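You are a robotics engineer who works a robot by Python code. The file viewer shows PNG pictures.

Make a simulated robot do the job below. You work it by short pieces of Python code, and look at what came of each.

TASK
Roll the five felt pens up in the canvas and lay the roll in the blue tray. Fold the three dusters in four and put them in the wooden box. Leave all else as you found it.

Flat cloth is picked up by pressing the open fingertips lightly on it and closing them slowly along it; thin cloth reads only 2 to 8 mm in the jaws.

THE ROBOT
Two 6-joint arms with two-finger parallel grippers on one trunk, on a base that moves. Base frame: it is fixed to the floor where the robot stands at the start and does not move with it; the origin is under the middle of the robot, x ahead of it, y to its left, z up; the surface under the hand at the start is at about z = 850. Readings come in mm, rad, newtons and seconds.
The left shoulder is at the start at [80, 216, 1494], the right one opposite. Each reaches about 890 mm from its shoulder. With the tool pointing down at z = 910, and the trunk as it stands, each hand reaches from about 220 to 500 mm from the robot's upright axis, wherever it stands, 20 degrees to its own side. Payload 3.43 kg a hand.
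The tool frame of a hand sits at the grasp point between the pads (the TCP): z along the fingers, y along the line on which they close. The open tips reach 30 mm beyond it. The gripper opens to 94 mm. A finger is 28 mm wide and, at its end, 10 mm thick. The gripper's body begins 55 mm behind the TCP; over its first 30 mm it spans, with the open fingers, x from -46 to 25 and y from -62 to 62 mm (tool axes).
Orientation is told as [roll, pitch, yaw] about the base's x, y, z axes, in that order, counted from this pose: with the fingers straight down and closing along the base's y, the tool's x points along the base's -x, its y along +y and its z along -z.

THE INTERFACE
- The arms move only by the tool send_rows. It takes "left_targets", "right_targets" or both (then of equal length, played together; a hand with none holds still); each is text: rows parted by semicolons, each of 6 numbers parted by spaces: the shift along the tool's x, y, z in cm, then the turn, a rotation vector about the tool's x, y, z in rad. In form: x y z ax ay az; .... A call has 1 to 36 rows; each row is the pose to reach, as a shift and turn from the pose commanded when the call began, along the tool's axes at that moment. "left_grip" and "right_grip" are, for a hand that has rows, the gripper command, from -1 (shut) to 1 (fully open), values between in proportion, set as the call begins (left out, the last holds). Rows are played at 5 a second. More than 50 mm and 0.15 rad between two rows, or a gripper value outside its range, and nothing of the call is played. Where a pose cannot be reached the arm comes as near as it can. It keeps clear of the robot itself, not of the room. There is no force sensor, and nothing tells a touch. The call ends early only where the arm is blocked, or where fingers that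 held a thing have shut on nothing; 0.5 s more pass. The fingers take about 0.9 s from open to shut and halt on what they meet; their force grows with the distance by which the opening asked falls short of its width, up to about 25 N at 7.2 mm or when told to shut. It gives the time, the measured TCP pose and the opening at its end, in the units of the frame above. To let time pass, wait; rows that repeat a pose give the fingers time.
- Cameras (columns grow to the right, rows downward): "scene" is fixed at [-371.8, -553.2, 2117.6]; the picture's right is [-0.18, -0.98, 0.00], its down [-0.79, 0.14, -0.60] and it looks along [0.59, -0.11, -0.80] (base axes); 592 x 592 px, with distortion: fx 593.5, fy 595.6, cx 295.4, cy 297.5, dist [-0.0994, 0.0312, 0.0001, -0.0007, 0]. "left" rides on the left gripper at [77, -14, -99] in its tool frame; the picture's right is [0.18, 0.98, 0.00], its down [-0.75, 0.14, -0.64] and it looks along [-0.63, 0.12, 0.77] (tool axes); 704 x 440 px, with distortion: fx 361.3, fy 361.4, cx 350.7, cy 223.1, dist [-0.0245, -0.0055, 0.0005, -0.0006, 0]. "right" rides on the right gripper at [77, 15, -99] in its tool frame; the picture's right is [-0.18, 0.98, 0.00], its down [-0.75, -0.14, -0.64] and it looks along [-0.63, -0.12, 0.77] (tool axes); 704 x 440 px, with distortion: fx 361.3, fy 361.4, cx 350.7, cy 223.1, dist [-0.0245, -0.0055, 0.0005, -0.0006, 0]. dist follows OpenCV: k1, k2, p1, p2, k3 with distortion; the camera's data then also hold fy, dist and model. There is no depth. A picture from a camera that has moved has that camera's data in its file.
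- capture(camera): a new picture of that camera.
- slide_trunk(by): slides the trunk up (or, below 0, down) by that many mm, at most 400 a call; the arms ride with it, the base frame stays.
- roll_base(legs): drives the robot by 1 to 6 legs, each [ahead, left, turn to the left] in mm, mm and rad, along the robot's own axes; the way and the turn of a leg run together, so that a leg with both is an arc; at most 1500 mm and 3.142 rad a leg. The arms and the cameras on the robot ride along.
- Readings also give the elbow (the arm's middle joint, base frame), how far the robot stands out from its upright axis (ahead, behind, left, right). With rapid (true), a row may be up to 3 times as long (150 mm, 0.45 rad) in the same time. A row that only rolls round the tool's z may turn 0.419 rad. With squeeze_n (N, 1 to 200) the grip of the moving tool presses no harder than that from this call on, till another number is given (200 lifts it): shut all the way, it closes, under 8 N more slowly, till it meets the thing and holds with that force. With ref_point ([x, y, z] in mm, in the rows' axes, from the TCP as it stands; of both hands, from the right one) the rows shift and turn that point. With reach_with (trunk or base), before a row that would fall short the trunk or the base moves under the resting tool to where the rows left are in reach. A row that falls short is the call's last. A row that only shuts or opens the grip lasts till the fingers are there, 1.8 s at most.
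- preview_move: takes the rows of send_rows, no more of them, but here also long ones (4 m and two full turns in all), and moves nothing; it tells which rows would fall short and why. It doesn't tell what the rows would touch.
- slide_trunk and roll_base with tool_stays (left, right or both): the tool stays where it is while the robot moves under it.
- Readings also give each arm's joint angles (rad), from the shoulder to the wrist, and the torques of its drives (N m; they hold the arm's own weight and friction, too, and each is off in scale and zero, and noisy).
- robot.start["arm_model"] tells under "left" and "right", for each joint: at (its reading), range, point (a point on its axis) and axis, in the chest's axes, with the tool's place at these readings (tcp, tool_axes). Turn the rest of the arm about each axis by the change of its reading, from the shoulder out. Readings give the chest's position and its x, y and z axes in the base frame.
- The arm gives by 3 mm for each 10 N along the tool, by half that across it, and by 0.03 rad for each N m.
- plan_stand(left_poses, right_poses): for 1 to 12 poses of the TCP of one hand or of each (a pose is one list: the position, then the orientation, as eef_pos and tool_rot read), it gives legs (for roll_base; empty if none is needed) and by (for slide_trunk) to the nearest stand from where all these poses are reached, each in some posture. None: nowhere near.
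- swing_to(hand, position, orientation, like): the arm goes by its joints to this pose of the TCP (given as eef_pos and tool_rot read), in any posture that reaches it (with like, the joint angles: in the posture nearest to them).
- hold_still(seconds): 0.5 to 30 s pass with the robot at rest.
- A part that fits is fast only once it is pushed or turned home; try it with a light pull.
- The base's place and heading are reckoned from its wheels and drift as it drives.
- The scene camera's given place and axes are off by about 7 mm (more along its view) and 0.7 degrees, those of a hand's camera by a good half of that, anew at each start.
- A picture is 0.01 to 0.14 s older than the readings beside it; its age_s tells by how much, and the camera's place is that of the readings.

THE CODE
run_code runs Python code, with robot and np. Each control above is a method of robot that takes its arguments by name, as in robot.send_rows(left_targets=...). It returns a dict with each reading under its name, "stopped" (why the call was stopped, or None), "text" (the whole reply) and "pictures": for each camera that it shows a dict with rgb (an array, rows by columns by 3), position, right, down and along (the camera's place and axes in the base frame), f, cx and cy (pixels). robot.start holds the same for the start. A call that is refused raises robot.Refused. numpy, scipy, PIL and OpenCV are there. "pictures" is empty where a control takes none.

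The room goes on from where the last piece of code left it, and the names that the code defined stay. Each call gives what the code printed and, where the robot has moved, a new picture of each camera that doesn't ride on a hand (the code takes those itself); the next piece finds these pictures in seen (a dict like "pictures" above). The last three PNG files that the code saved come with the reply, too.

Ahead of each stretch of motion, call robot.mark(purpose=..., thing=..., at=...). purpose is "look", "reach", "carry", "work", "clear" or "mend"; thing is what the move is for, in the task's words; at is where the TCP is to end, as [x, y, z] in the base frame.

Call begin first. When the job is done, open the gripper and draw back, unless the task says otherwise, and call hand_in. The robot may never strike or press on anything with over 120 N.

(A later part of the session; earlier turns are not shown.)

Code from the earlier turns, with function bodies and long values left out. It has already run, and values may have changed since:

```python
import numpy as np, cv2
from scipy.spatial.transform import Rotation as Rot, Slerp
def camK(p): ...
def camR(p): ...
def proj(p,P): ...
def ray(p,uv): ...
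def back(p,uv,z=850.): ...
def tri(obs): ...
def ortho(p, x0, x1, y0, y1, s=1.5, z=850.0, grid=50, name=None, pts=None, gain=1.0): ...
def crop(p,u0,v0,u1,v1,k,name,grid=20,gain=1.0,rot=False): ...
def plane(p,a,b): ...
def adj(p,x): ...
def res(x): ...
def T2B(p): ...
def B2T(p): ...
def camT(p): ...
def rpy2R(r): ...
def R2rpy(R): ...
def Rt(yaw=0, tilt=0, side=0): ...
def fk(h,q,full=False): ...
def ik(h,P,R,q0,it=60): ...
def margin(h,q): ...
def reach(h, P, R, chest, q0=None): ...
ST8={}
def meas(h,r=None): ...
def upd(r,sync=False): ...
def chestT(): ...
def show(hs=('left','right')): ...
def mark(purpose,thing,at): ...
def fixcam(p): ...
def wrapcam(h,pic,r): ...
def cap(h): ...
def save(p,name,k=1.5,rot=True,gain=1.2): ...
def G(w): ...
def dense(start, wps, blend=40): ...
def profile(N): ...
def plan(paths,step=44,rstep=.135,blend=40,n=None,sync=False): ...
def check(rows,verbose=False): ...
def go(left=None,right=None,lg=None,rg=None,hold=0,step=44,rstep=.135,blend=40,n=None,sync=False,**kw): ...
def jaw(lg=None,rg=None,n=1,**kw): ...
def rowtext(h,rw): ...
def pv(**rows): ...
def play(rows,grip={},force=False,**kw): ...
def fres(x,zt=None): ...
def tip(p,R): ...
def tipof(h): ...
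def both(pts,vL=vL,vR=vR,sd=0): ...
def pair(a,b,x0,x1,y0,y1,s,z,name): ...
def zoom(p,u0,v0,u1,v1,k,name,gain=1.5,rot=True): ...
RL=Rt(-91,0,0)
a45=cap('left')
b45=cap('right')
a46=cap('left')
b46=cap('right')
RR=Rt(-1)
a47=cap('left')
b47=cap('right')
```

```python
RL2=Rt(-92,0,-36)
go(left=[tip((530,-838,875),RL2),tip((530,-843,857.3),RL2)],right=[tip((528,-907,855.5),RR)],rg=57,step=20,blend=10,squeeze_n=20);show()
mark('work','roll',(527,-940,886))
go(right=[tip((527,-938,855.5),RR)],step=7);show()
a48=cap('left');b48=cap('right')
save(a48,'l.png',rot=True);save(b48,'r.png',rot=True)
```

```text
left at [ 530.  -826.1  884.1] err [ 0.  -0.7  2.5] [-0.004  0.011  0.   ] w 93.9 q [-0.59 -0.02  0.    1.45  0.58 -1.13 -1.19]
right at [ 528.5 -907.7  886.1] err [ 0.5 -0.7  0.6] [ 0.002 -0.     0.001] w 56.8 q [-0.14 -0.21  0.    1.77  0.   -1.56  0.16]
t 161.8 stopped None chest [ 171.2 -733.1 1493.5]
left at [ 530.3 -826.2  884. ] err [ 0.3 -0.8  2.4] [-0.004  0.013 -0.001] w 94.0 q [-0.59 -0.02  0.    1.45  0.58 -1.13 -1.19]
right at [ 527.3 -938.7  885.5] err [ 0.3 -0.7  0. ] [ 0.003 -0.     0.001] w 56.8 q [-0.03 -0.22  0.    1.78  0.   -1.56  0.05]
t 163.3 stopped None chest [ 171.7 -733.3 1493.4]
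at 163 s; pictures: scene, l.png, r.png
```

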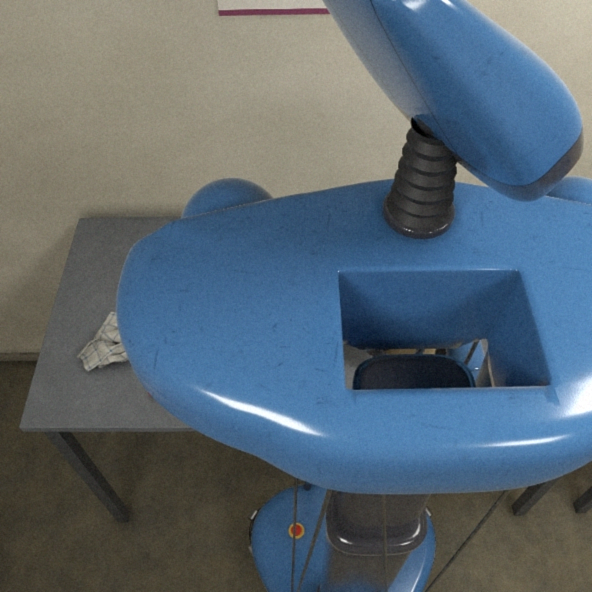

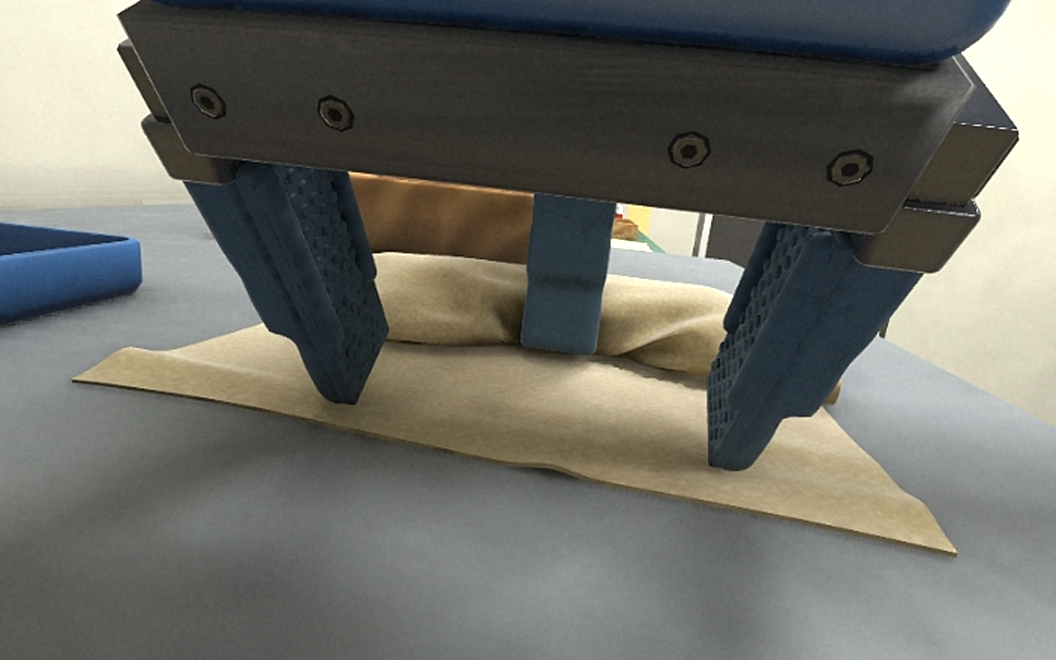

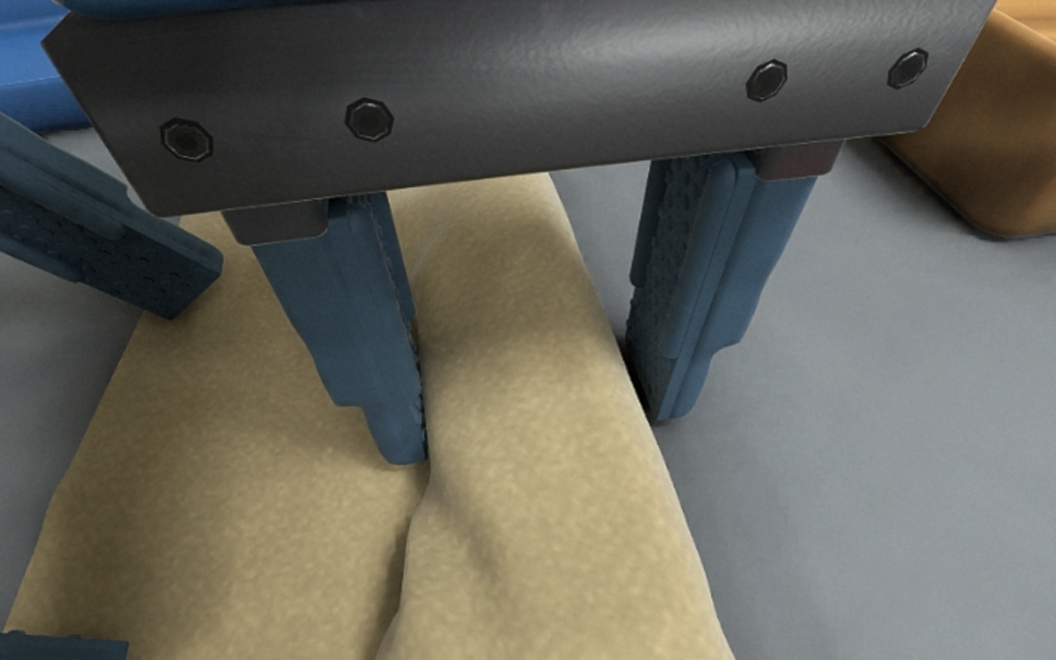

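```python
go(right=[tip((527,-946,855.5),RR)],step=5);show()
b49=cap('right');save(b49,'r0.png',rot=True,k=1.2)
mark('clear','roll',(500,-1000,935))
go(right=[tip((527,-945,868),RR),tip((522,-950,900),RR),tip((490,-965,915),RR)],rg=68,step=16,blend=12)
a50=cap('left');b50=cap('right')
save(a50,'l.png',rot=True)
pair(a50,b50,400,670,-1000,-780,2.5,865,'o1.png')
```

```text
left at [ 530.3 -826.3  884. ] err [ 0.3 -0.9  2.4] [-0.004  0.013 -0.001] w 94.0 q [-0.59 -0.02  0.    1.45  0.58 -1.13 -1.19]
right at [ 527.2 -946.7  886.6] err [ 0.2 -0.7  1.1] [ 0.003 -0.     0.001] w 56.8 q [-0.   -0.22  0.    1.78  0.   -1.56  0.02]
t 164.3 stopped None chest [ 171.6 -733.3 1493.4]
at 166 s; pictures: scene, r0.png, l.png, o1.png
```

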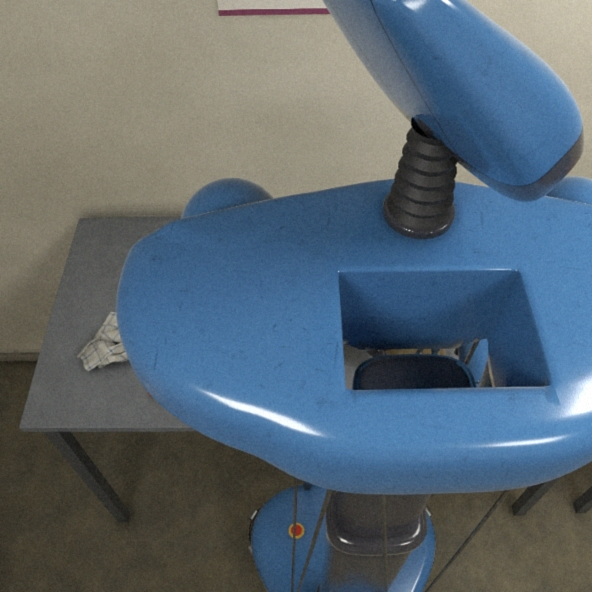

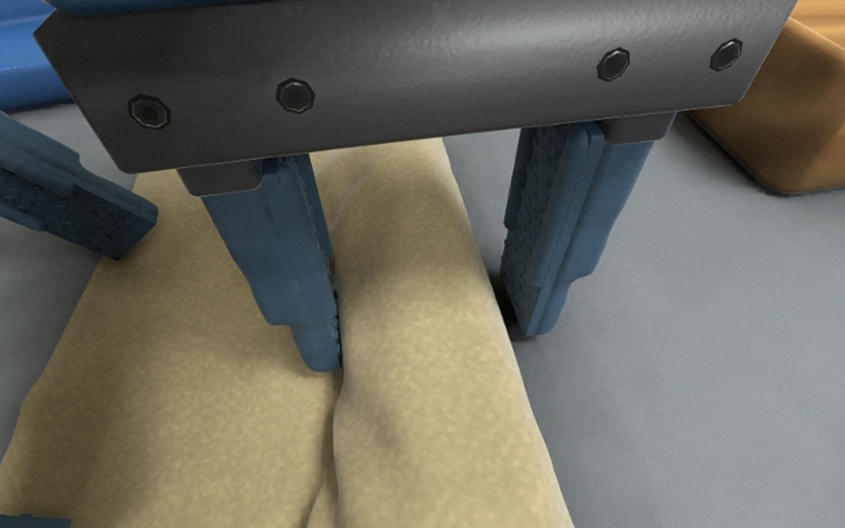

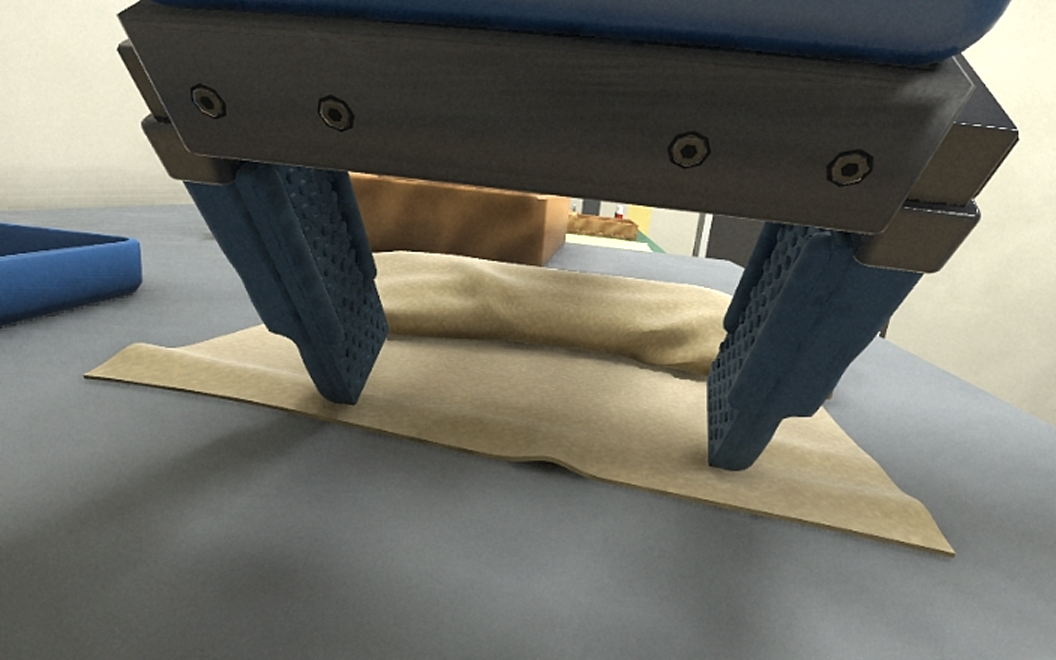

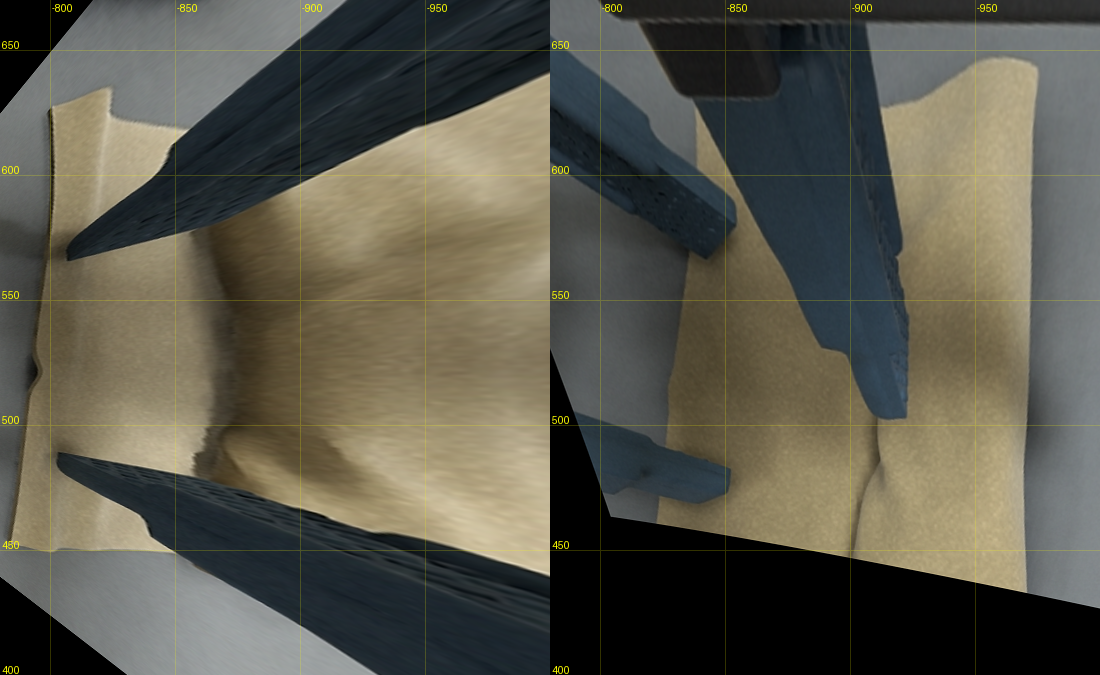

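```python
def unrot(x,y,k=1.5): return (703-(x/k-0.17),439-(y/k-0.17))
def hit(p,uv,ax,val):
    d=ray(p,uv)[0];return p['position']+d*(val-p['position'][ax])/d[ax]
for x,y in((400,251),(470,257),(560,268),(640,280),(700,286)):
    print(hit(a50,unrot(x,y),1,-945).round(1),hit(a50,unrot(x,y),1,-955).round(1))
for x,y in((400,338),(560,350),(690,375)): print(hit(a50,unrot(x,y),2,852).round(1))
save(b50,'r.png',rot=True)
```

```text
[ 606.2 -945.   880.1] [ 609.8 -955.   878.6]
[ 572.7 -945.   881.2] [ 574.9 -955.   879.8]
[ 530.9 -945.   881.1] [ 531.4 -955.   879.7]
[ 494.7 -945.   880. ] [ 493.7 -955.   878.6]
[ 468.3 -945.   880.6] [ 466.2 -955.   879.2]
[ 588.7 -900.5  852. ]
[ 525.4 -913.7  852. ]
[ 474.4 -903.6  852. ]
at 166 s; pictures: r.png
```

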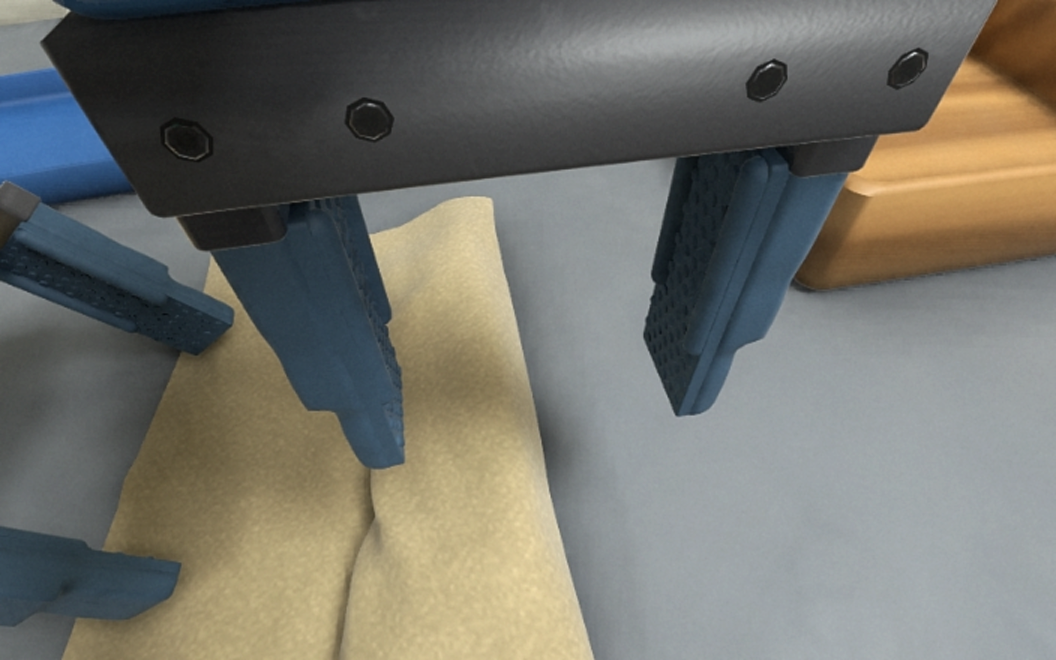

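```python
RR=Rt(89,0,6)
mark('work','roll',(528,-878,908))
go(left=[tip((530,-835,875),RL2),tip((530,-720,905),Rt(-91,0,-30))],right=[tip((520,-962,910),Rt(70,0,5)),tip((528,-960,892),RR),tip((528,-957,877.5),RR)],rg=80,step=30,blend=10);show(['right'])
go(right=[tip((528.5,-915,877),Rt(89,0,0)),tip((529,-876,876.5),Rt(89,0,-6))],step=10,blend=10);show(['right'])
a51=cap('left');b51=cap('right')
save(a51,'l.png',rot=True);save(b51,'r.png',rot=True)
pair(a51,b51,400,670,-980,-780,2.5,860,'o1.png')
```

```text
right at [ 528.5 -961.3  908.4] err [ 0.5 -1.2  1.1] [0.003 0.001 0.002] w 80.0 q [ 0.13 -0.22  0.    1.84  0.11 -1.64 -1.67]
t 169.3 stopped None chest [ 172.  -733.7 1493.4]
right at [ 529.  -873.1  907.1] err [-0.  -0.3  0.8] [-0.    -0.005 -0.001] w 80.0 q [-0.34 -0.18  0.    1.8  -0.1  -1.66 -1.22]
t 171.9 stopped None chest [ 171.8 -733.7 1493.4]
at 172 s; pictures: scene, l.png, r.png, o1.png
```

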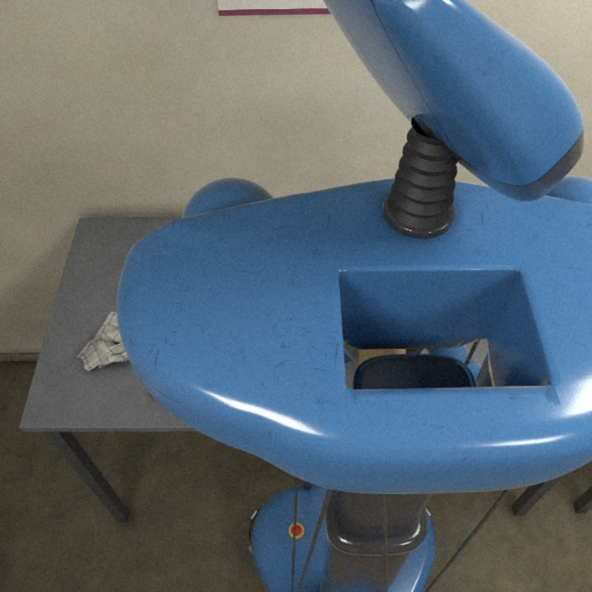

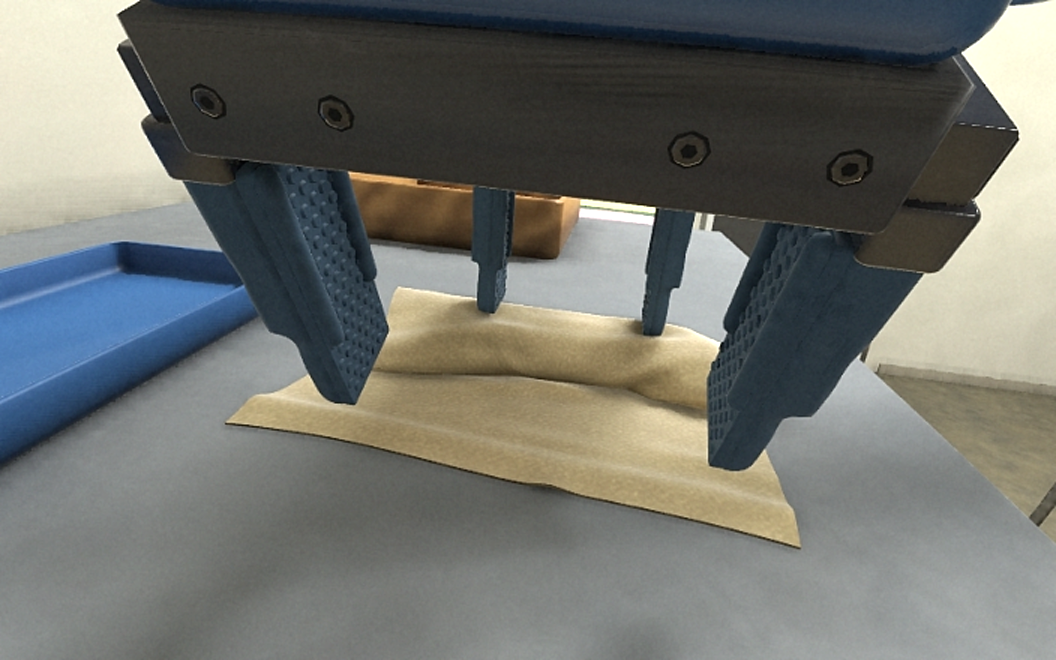

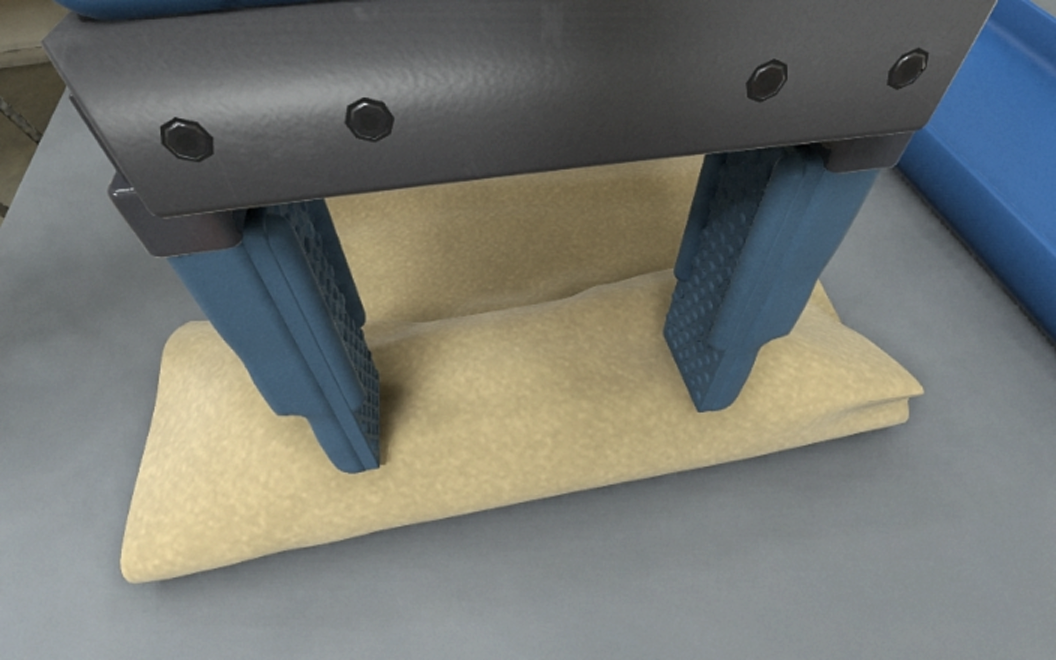

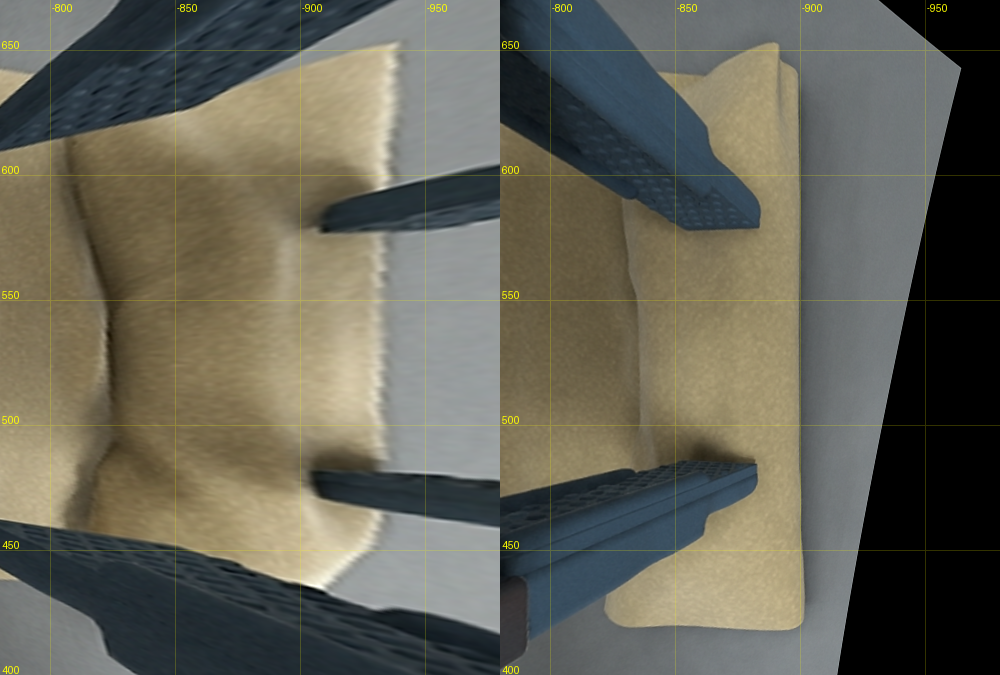

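```python
mark('work','roll',(595,-770,906))
go(right=[tip((555,-835,876),Rt(125)),tip((592,-775,876),Rt(179))],left=[tip((520,-620,920),Rt(-91,0,-22)),tip((540,-575,925),Rt(-90,0,-18))],step=14,rstep=.09,blend=30);show()
a52=cap('left');b52=cap('right')
save(a52,'l.png',rot=True)
pair(a52,b52,430,700,-920,-620,2.2,858,'o1.png')
```

```text
left at [ 540.  -566.7  954.5] err [-0. -1.  1.] [-0.004 -0.004 -0.001] w 94.0 q [ 0.05 -0.18  0.    1.93  0.32 -1.75 -1.57]
right at [ 592.5 -774.9  906.7] err [0.5 0.1 0.7] [-0.003  0.     0.002] w 80.0 q [-0.47  0.07  0.    1.54 -0.   -1.62 -2.65]
t 176.1 stopped None chest [ 172.  -733.6 1493.4]
at 176 s; pictures: scene, l.png, o1.png
```

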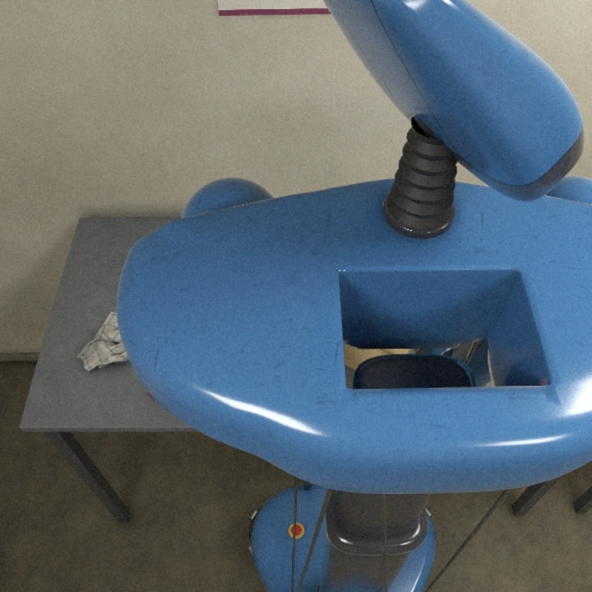

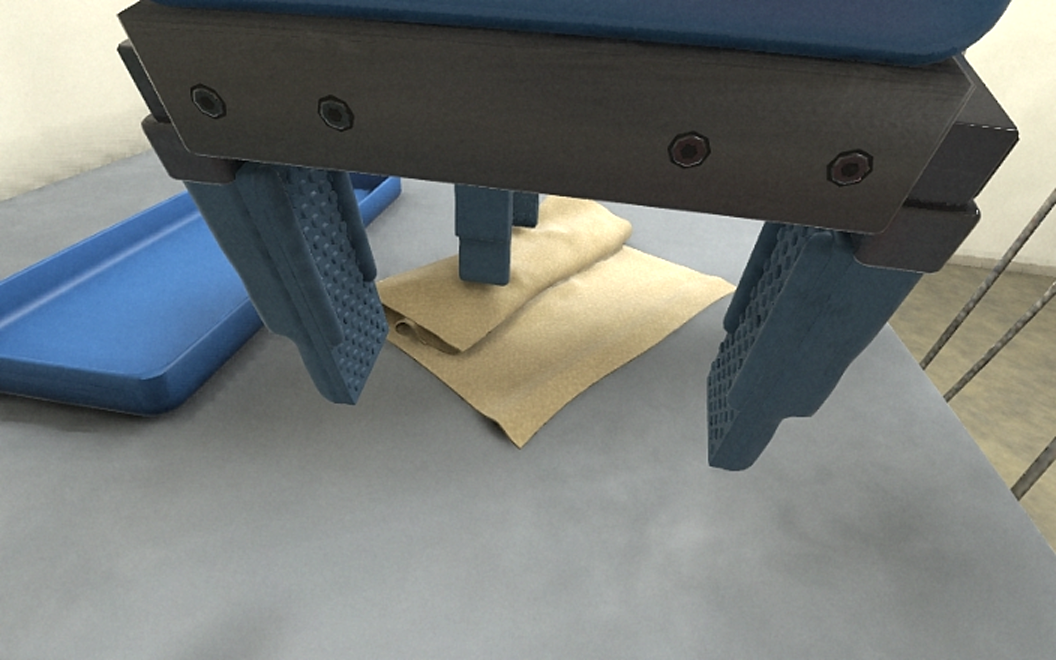

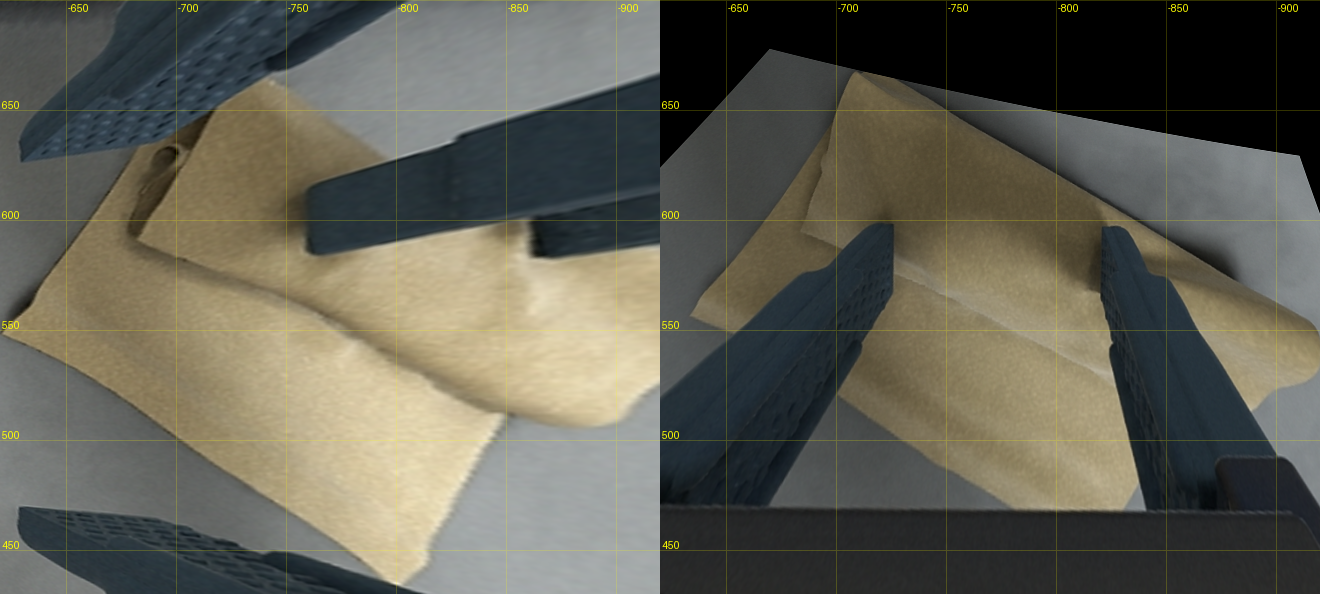

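```python
c1=back(a52,unrot(520,447),851.3);c2=back(a52,unrot(735,288),851.3);print(c1,c2)
psi=np.degrees(np.arctan2(-(c1[0]-c2[0]),c1[1]-c2[1]));print(psi)
RZ=Rot.from_euler('z',psi,degrees=True).as_matrix()
O=(c1+c2)/2;O[2]=0
def W(s,w,z): return O+RZ@np.array([s,w,0])+[0,0,z]     # s: from the free edge toward the roll, w: to the left
def both2(pts,wl=68,wr=-68): return dict(left=[tip(W(s,wl,z),RZ@Rt(-90,t)) for s,z,t in pts],right=[tip(W(s,wr,z),RZ@Rt(90,t)) for s,z,t in pts])
d=both2([(17,885,0)])
d['right']=[tip((590,-778,900),Rt(170)),tip(W(45,-72,905),RZ@Rt(125))]+d['right']
mark('reach','canvas',d['right'][-1][0])
go(**d,lg=38,rg=38,blend=25);show()
a53=cap('left');b53=cap('right')
def rotcam(p,RZ,O):
    q=dict(p)
    for k in('right','down','along'): q[k]=RZ.T@p[k]
    q['position']=RZ.T@(p['position']-O);return q
pair(rotcam(a53,RZ,O),rotcam(b53,RZ,O),-40,220,-160,140,2.2,851.5,'o1.png')
save(a53,'l.png',rot=False);save(b53,'r.png',rot=False)
```

```text
[ 549.48968945 -627.58392456  851.3       ] [ 431.4858218  -813.18996388  851.3       ]
-32.44722197368886
left at [ 541.1 -672.6  915.4] err [-0.2 -0.5  0.4] [0.004 0.003 0.004] w 37.8 q [-0.5  -0.07  0.    1.73 -0.   -1.66 -1.64]
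right at [ 468.3 -787.3  914.9] err [-0.  -0.4 -0.1] [-0.002  0.001 -0.002] w 36.9 q [-0.64 -0.24  0.    1.89  0.   -1.65 -0.36]
t 179.9 stopped None chest [ 171.9 -733.7 1493.4]
at 180 s; pictures: scene, o1.png, l.png, r.png
```

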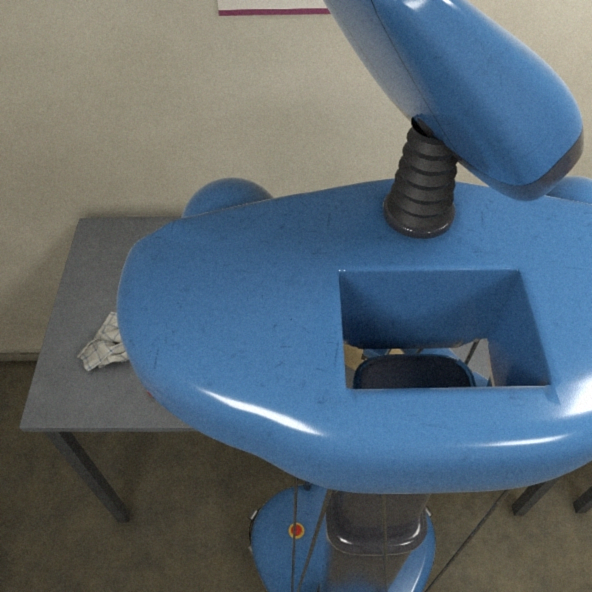

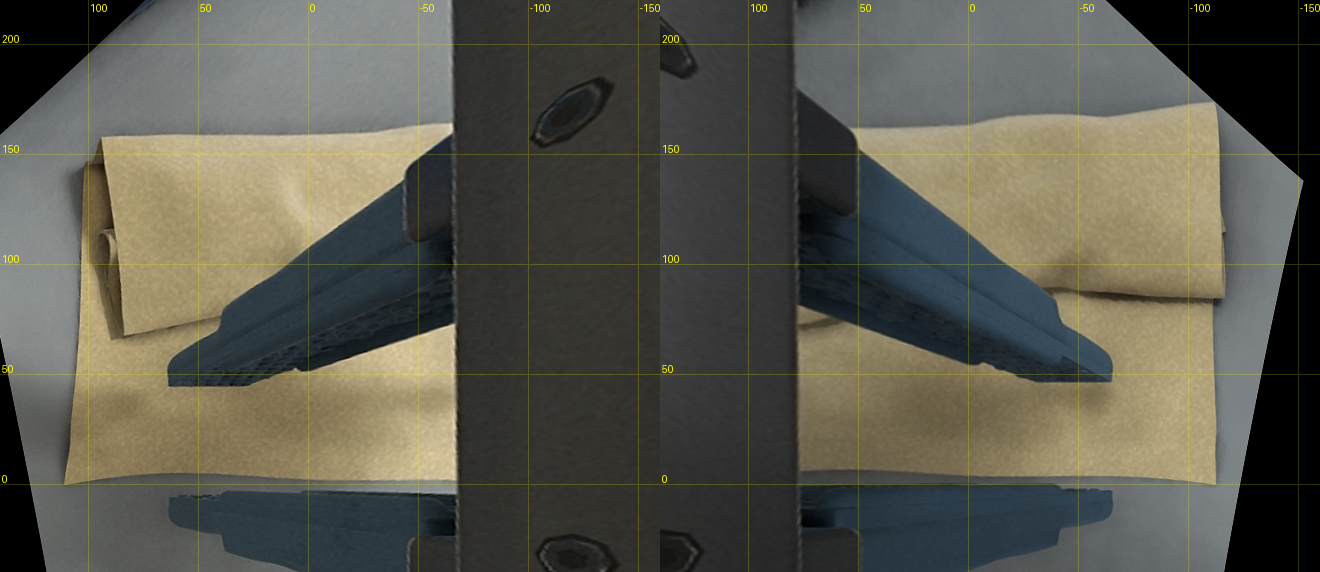

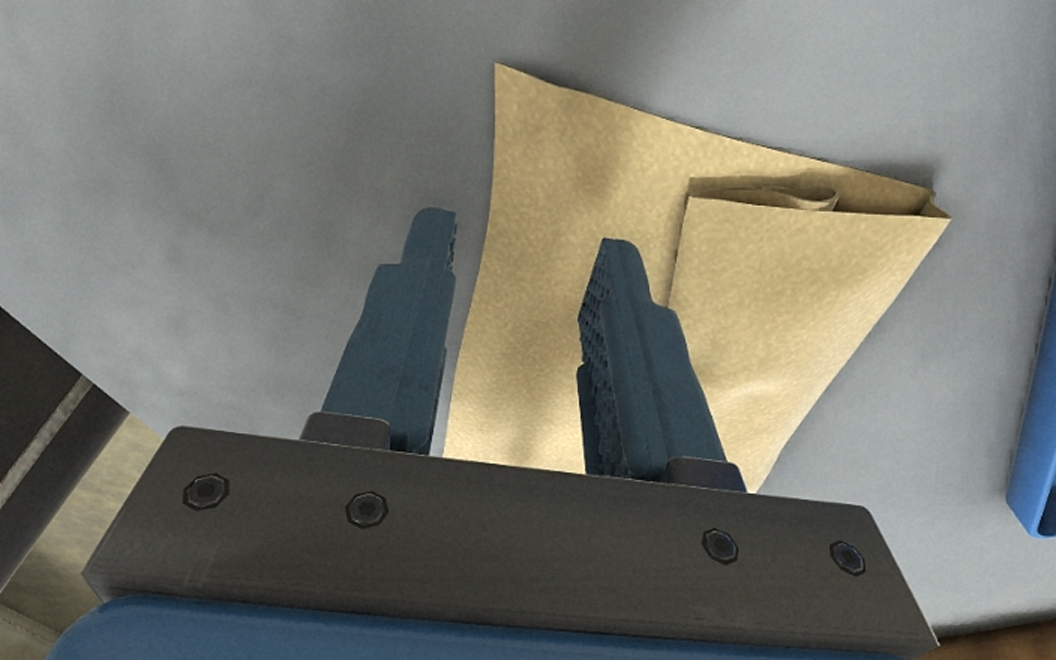

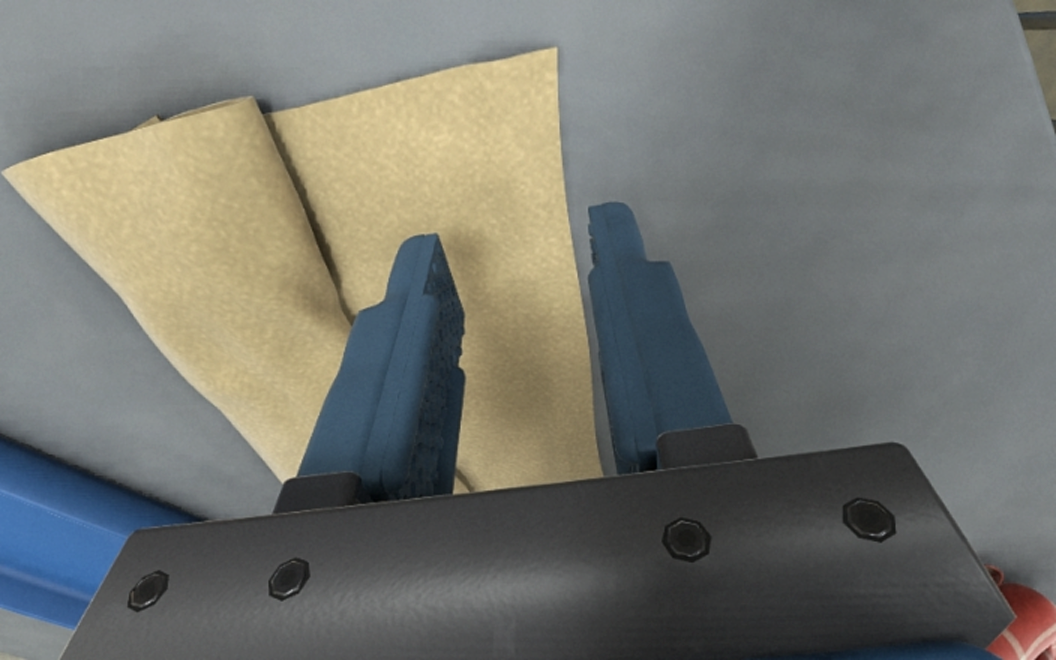

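```python
go(**both2([(20,863,0),(20,850,0)]),step=25,blend=8)
jaw(lg=0,rg=0,squeeze_n=7);print(ST8['left_grip_width'],ST8['right_grip_width'])
dl=both2([(24,868,0),(38,885,-5),(58,892,-12),(70,889,-18)])['left']
dr=both2([(25,872,0),(42,892,-5),(66,899,-12),(88,891,-18)])['right']
mark('work','canvas',dr[-1][0])
go(left=dl,right=dr,lg=0,rg=0,squeeze_n=20,step=12,blend=12,sync=True);show()
a54=cap('left');b54=cap('right')
pair(rotcam(a54,RZ,O),rotcam(b54,RZ,O),-10,190,-160,140,2.2,865,'o1.png')
save(a54,'l.png',rot=True);save(b54,'r.png',rot=True)
```

```text
2.9 2.7
left at [ 594.  -706.6  918. ] err [ 0.1 -1.1  0.5] [0.004 0.002 0.001] w 2.5 q [-0.52  0.29  0.    1.26 -0.02 -1.87 -1.62]
right at [ 536.7 -830.2  920.4] err [ 0.6 -0.2  0.9] [-0.001 -0.002 -0.   ] w 2.5 q [-0.24 -0.02  0.    1.67  0.23 -1.85 -0.72]
t 185.9 stopped None chest [ 172.1 -733.6 1493.4]
at 186 s; pictures: scene, o1.png, l.png, r.png
```

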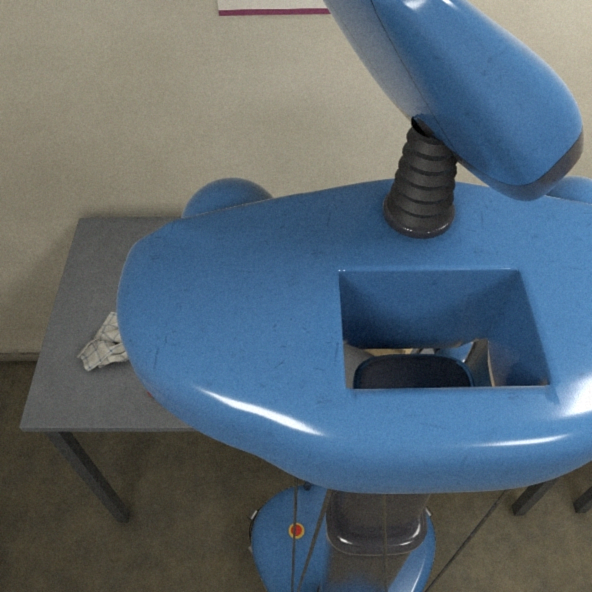

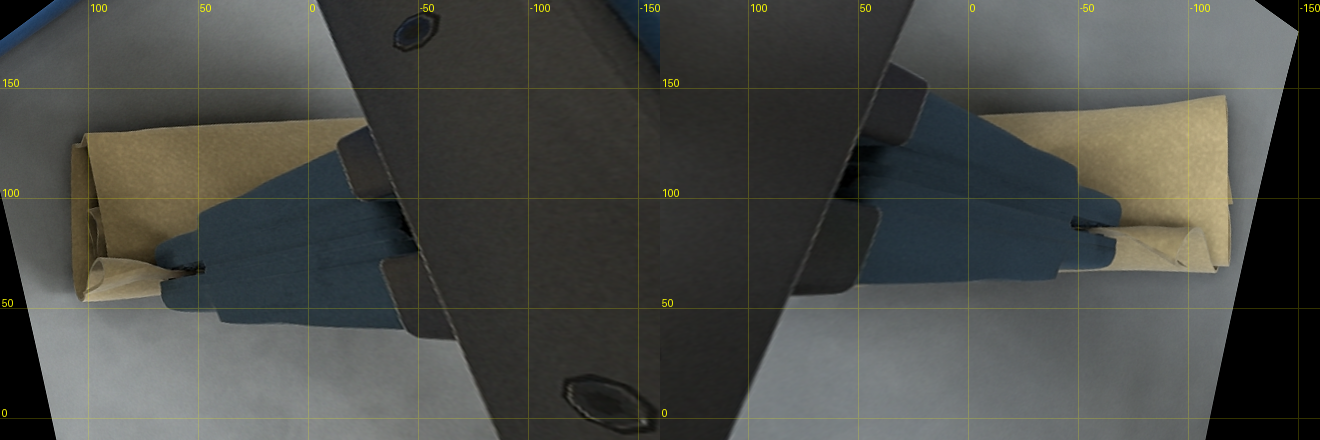

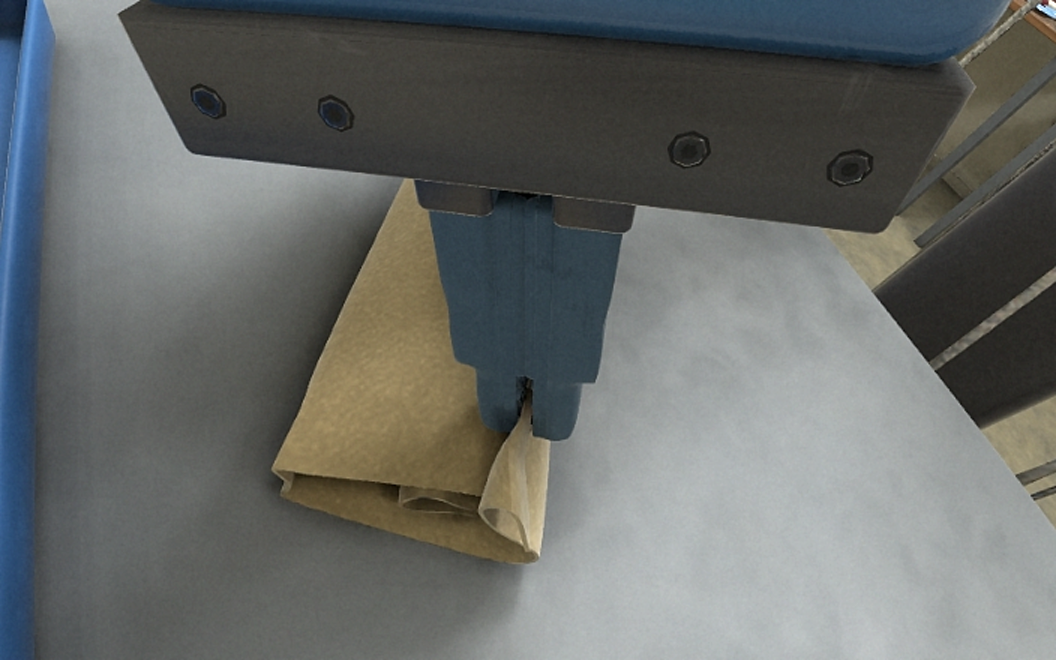

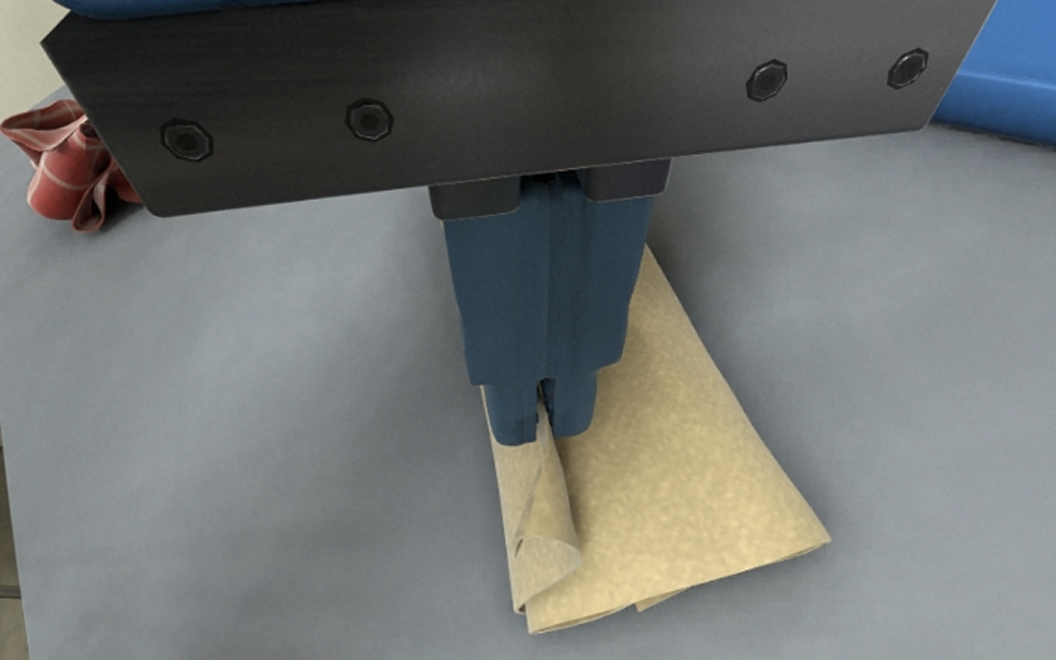

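```python
dl=both2([(45,888,-8),(24,870,0),(16,851,0)])['left']
dr=both2([(55,896,-8),(26,874,0),(16,851,0)])['right']
mark('mend','canvas',dr[-1][0])
go(left=dl,right=dr,step=16,blend=12,sync=True)
jaw(lg=38,rg=38)
RP=RZ@Rt(0,34)
mark('reach','roll',W(103,-8,915))
go(left=[tip(W(14,70,890),RZ@Rt(-85,3)),tip(W(-5,45,900),RZ@Rt(-40,22)),tip(W(8,0,890),RP)],right=[tip(W(18,-70,895),RZ@Rt(90)),tip(W(105,-55,905),RZ@Rt(90)),tip(W(110,-8,895),RZ@Rt(90))],lg=94,rg=94,blend=20);show()
a55=cap('left');b55=cap('right')
pair(rotcam(a55,RZ,O),rotcam(b55,RZ,O),-30,190,-160,140,2.2,856,'o1.png')
save(a55,'l.png',rot=True)
```

```text
left at [ 482.6 -716.3  915.4] err [-0.4 -0.6  0.5] [-0.002 -0.003 -0.003] w 94.0 q [-0.8  -0.44  0.    1.92 -0.16 -0.9   0.28]
right at [ 579.9 -786.2  925.3] err [ 0.9 -0.1  0.3] [-0.001  0.003  0.001] w 94.0 q [-0.46  0.02  0.    1.66  0.   -1.68 -0.55]
t 192.1 stopped None chest [ 172.1 -733.5 1493.4]
at 192 s; pictures: scene, o1.png, l.png
```

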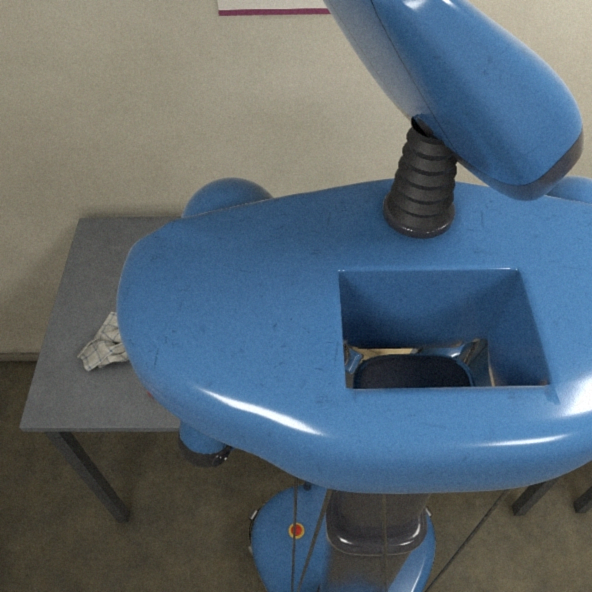

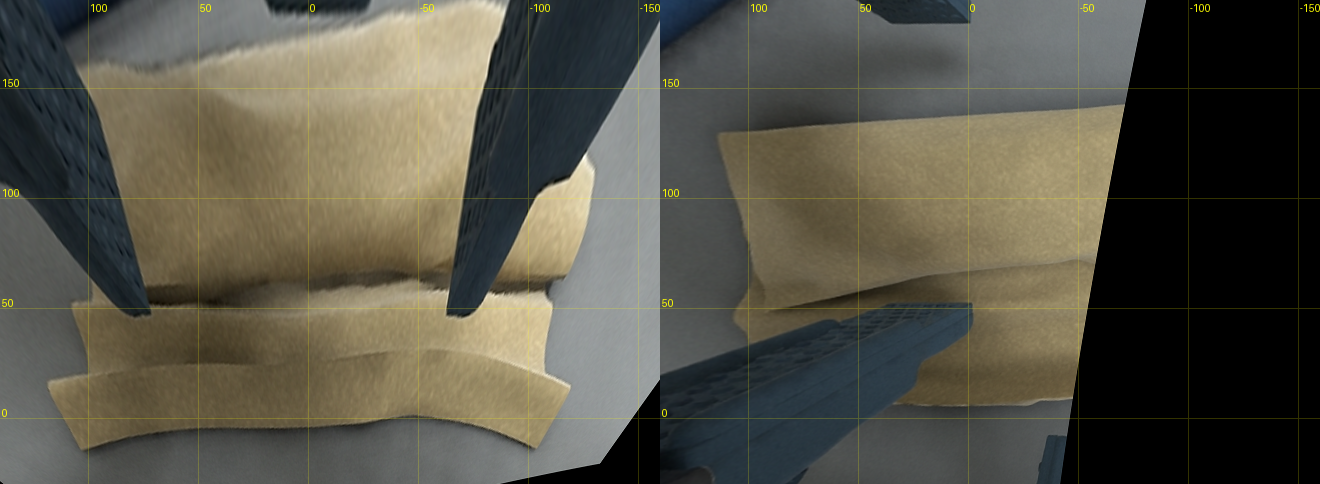

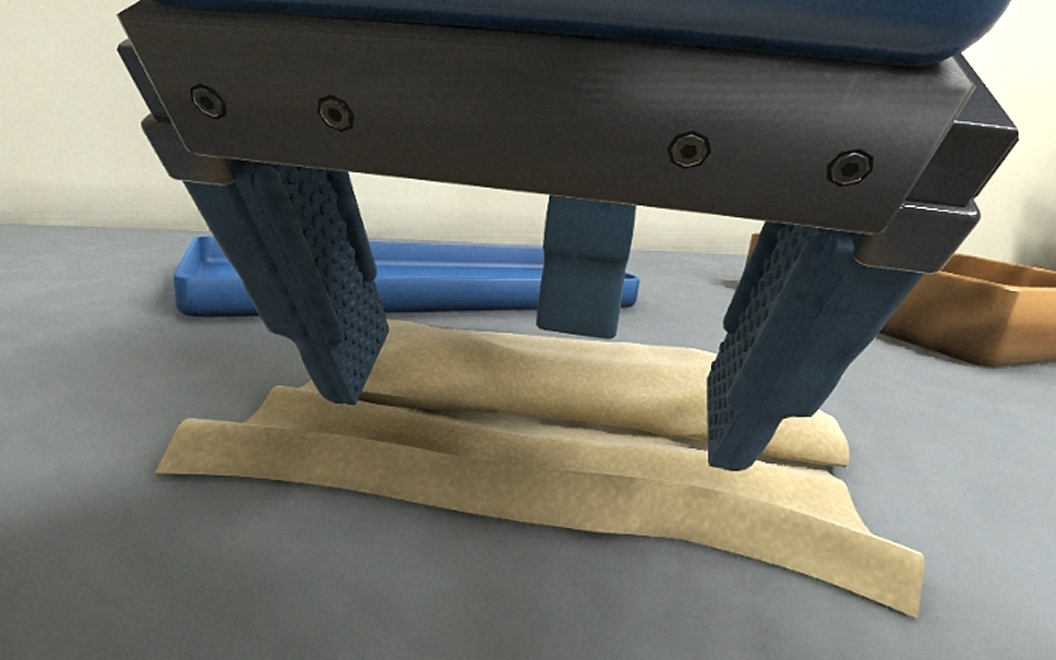

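```python
RR=RZ@Rt(94)
mark('work','roll',W(101,-8,886))
go(right=[tip(W(102,-8,880),RR),tip(W(102,-8,855.5),RR)],step=25,blend=8)
try: jaw(rg=47,squeeze_n=15,n=3)
except RuntimeError as e: print(e)
show(['right'])
RP=RZ@Rt(2,36)
go(left=[tip(W(24,-4,875),RP),tip(W(28,-4,857.3),RP)],right=[tip(W(105,-8,855.5),RR)],rg=54,step=20,blend=10,squeeze_n=20);show()
go(right=[tip(W(140,-6,855.5),RR)],step=7);show()
a56=cap('left');b56=cap('right')
save(a56,'l.png',rot=True);save(b56,'r.png',rot=True)
```

```text
right at [ 572.8 -782.4  885.7] err [ 0.5 -0.6  0.2] [-0.003  0.004  0.003] w 45.2 q [-0.48  0.02  0.    1.54  0.   -1.56 -0.6 ]
t 196.3 stopped None chest [ 172.  -733.6 1493.4]
left at [ 497.3 -730.3  884.9] err [ 0.2 -1.   3.3] [ 0.006 -0.008 -0.001] w 93.9 q [-0.81 -0.38  0.    1.77 -0.2  -0.79  0.37]
right at [ 575.1 -784.   885.7] err [ 0.3 -0.5  0.2] [-0.003  0.004  0.003] w 54.1 q [-0.47  0.03  0.    1.53  0.   -1.56 -0.6 ]
t 198.0 stopped None chest [ 171.1 -733.9 1493.5]
left at [ 497.4 -730.4  884.9] err [ 0.3 -1.   3.3] [ 0.006 -0.008 -0.001] w 93.9 q [-0.81 -0.38  0.    1.77 -0.2  -0.78  0.37]
right at [ 604.8 -800.7  886.3] err [-0.6 -0.1  0.8] [-0.002  0.005  0.003] w 54.3 q [-0.39  0.08  0.    1.46  0.   -1.55 -0.68]
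t 199.7 stopped None chest [ 171.2 -733.7 1493.4]
at 200 s; pictures: scene, l.png, r.png
```

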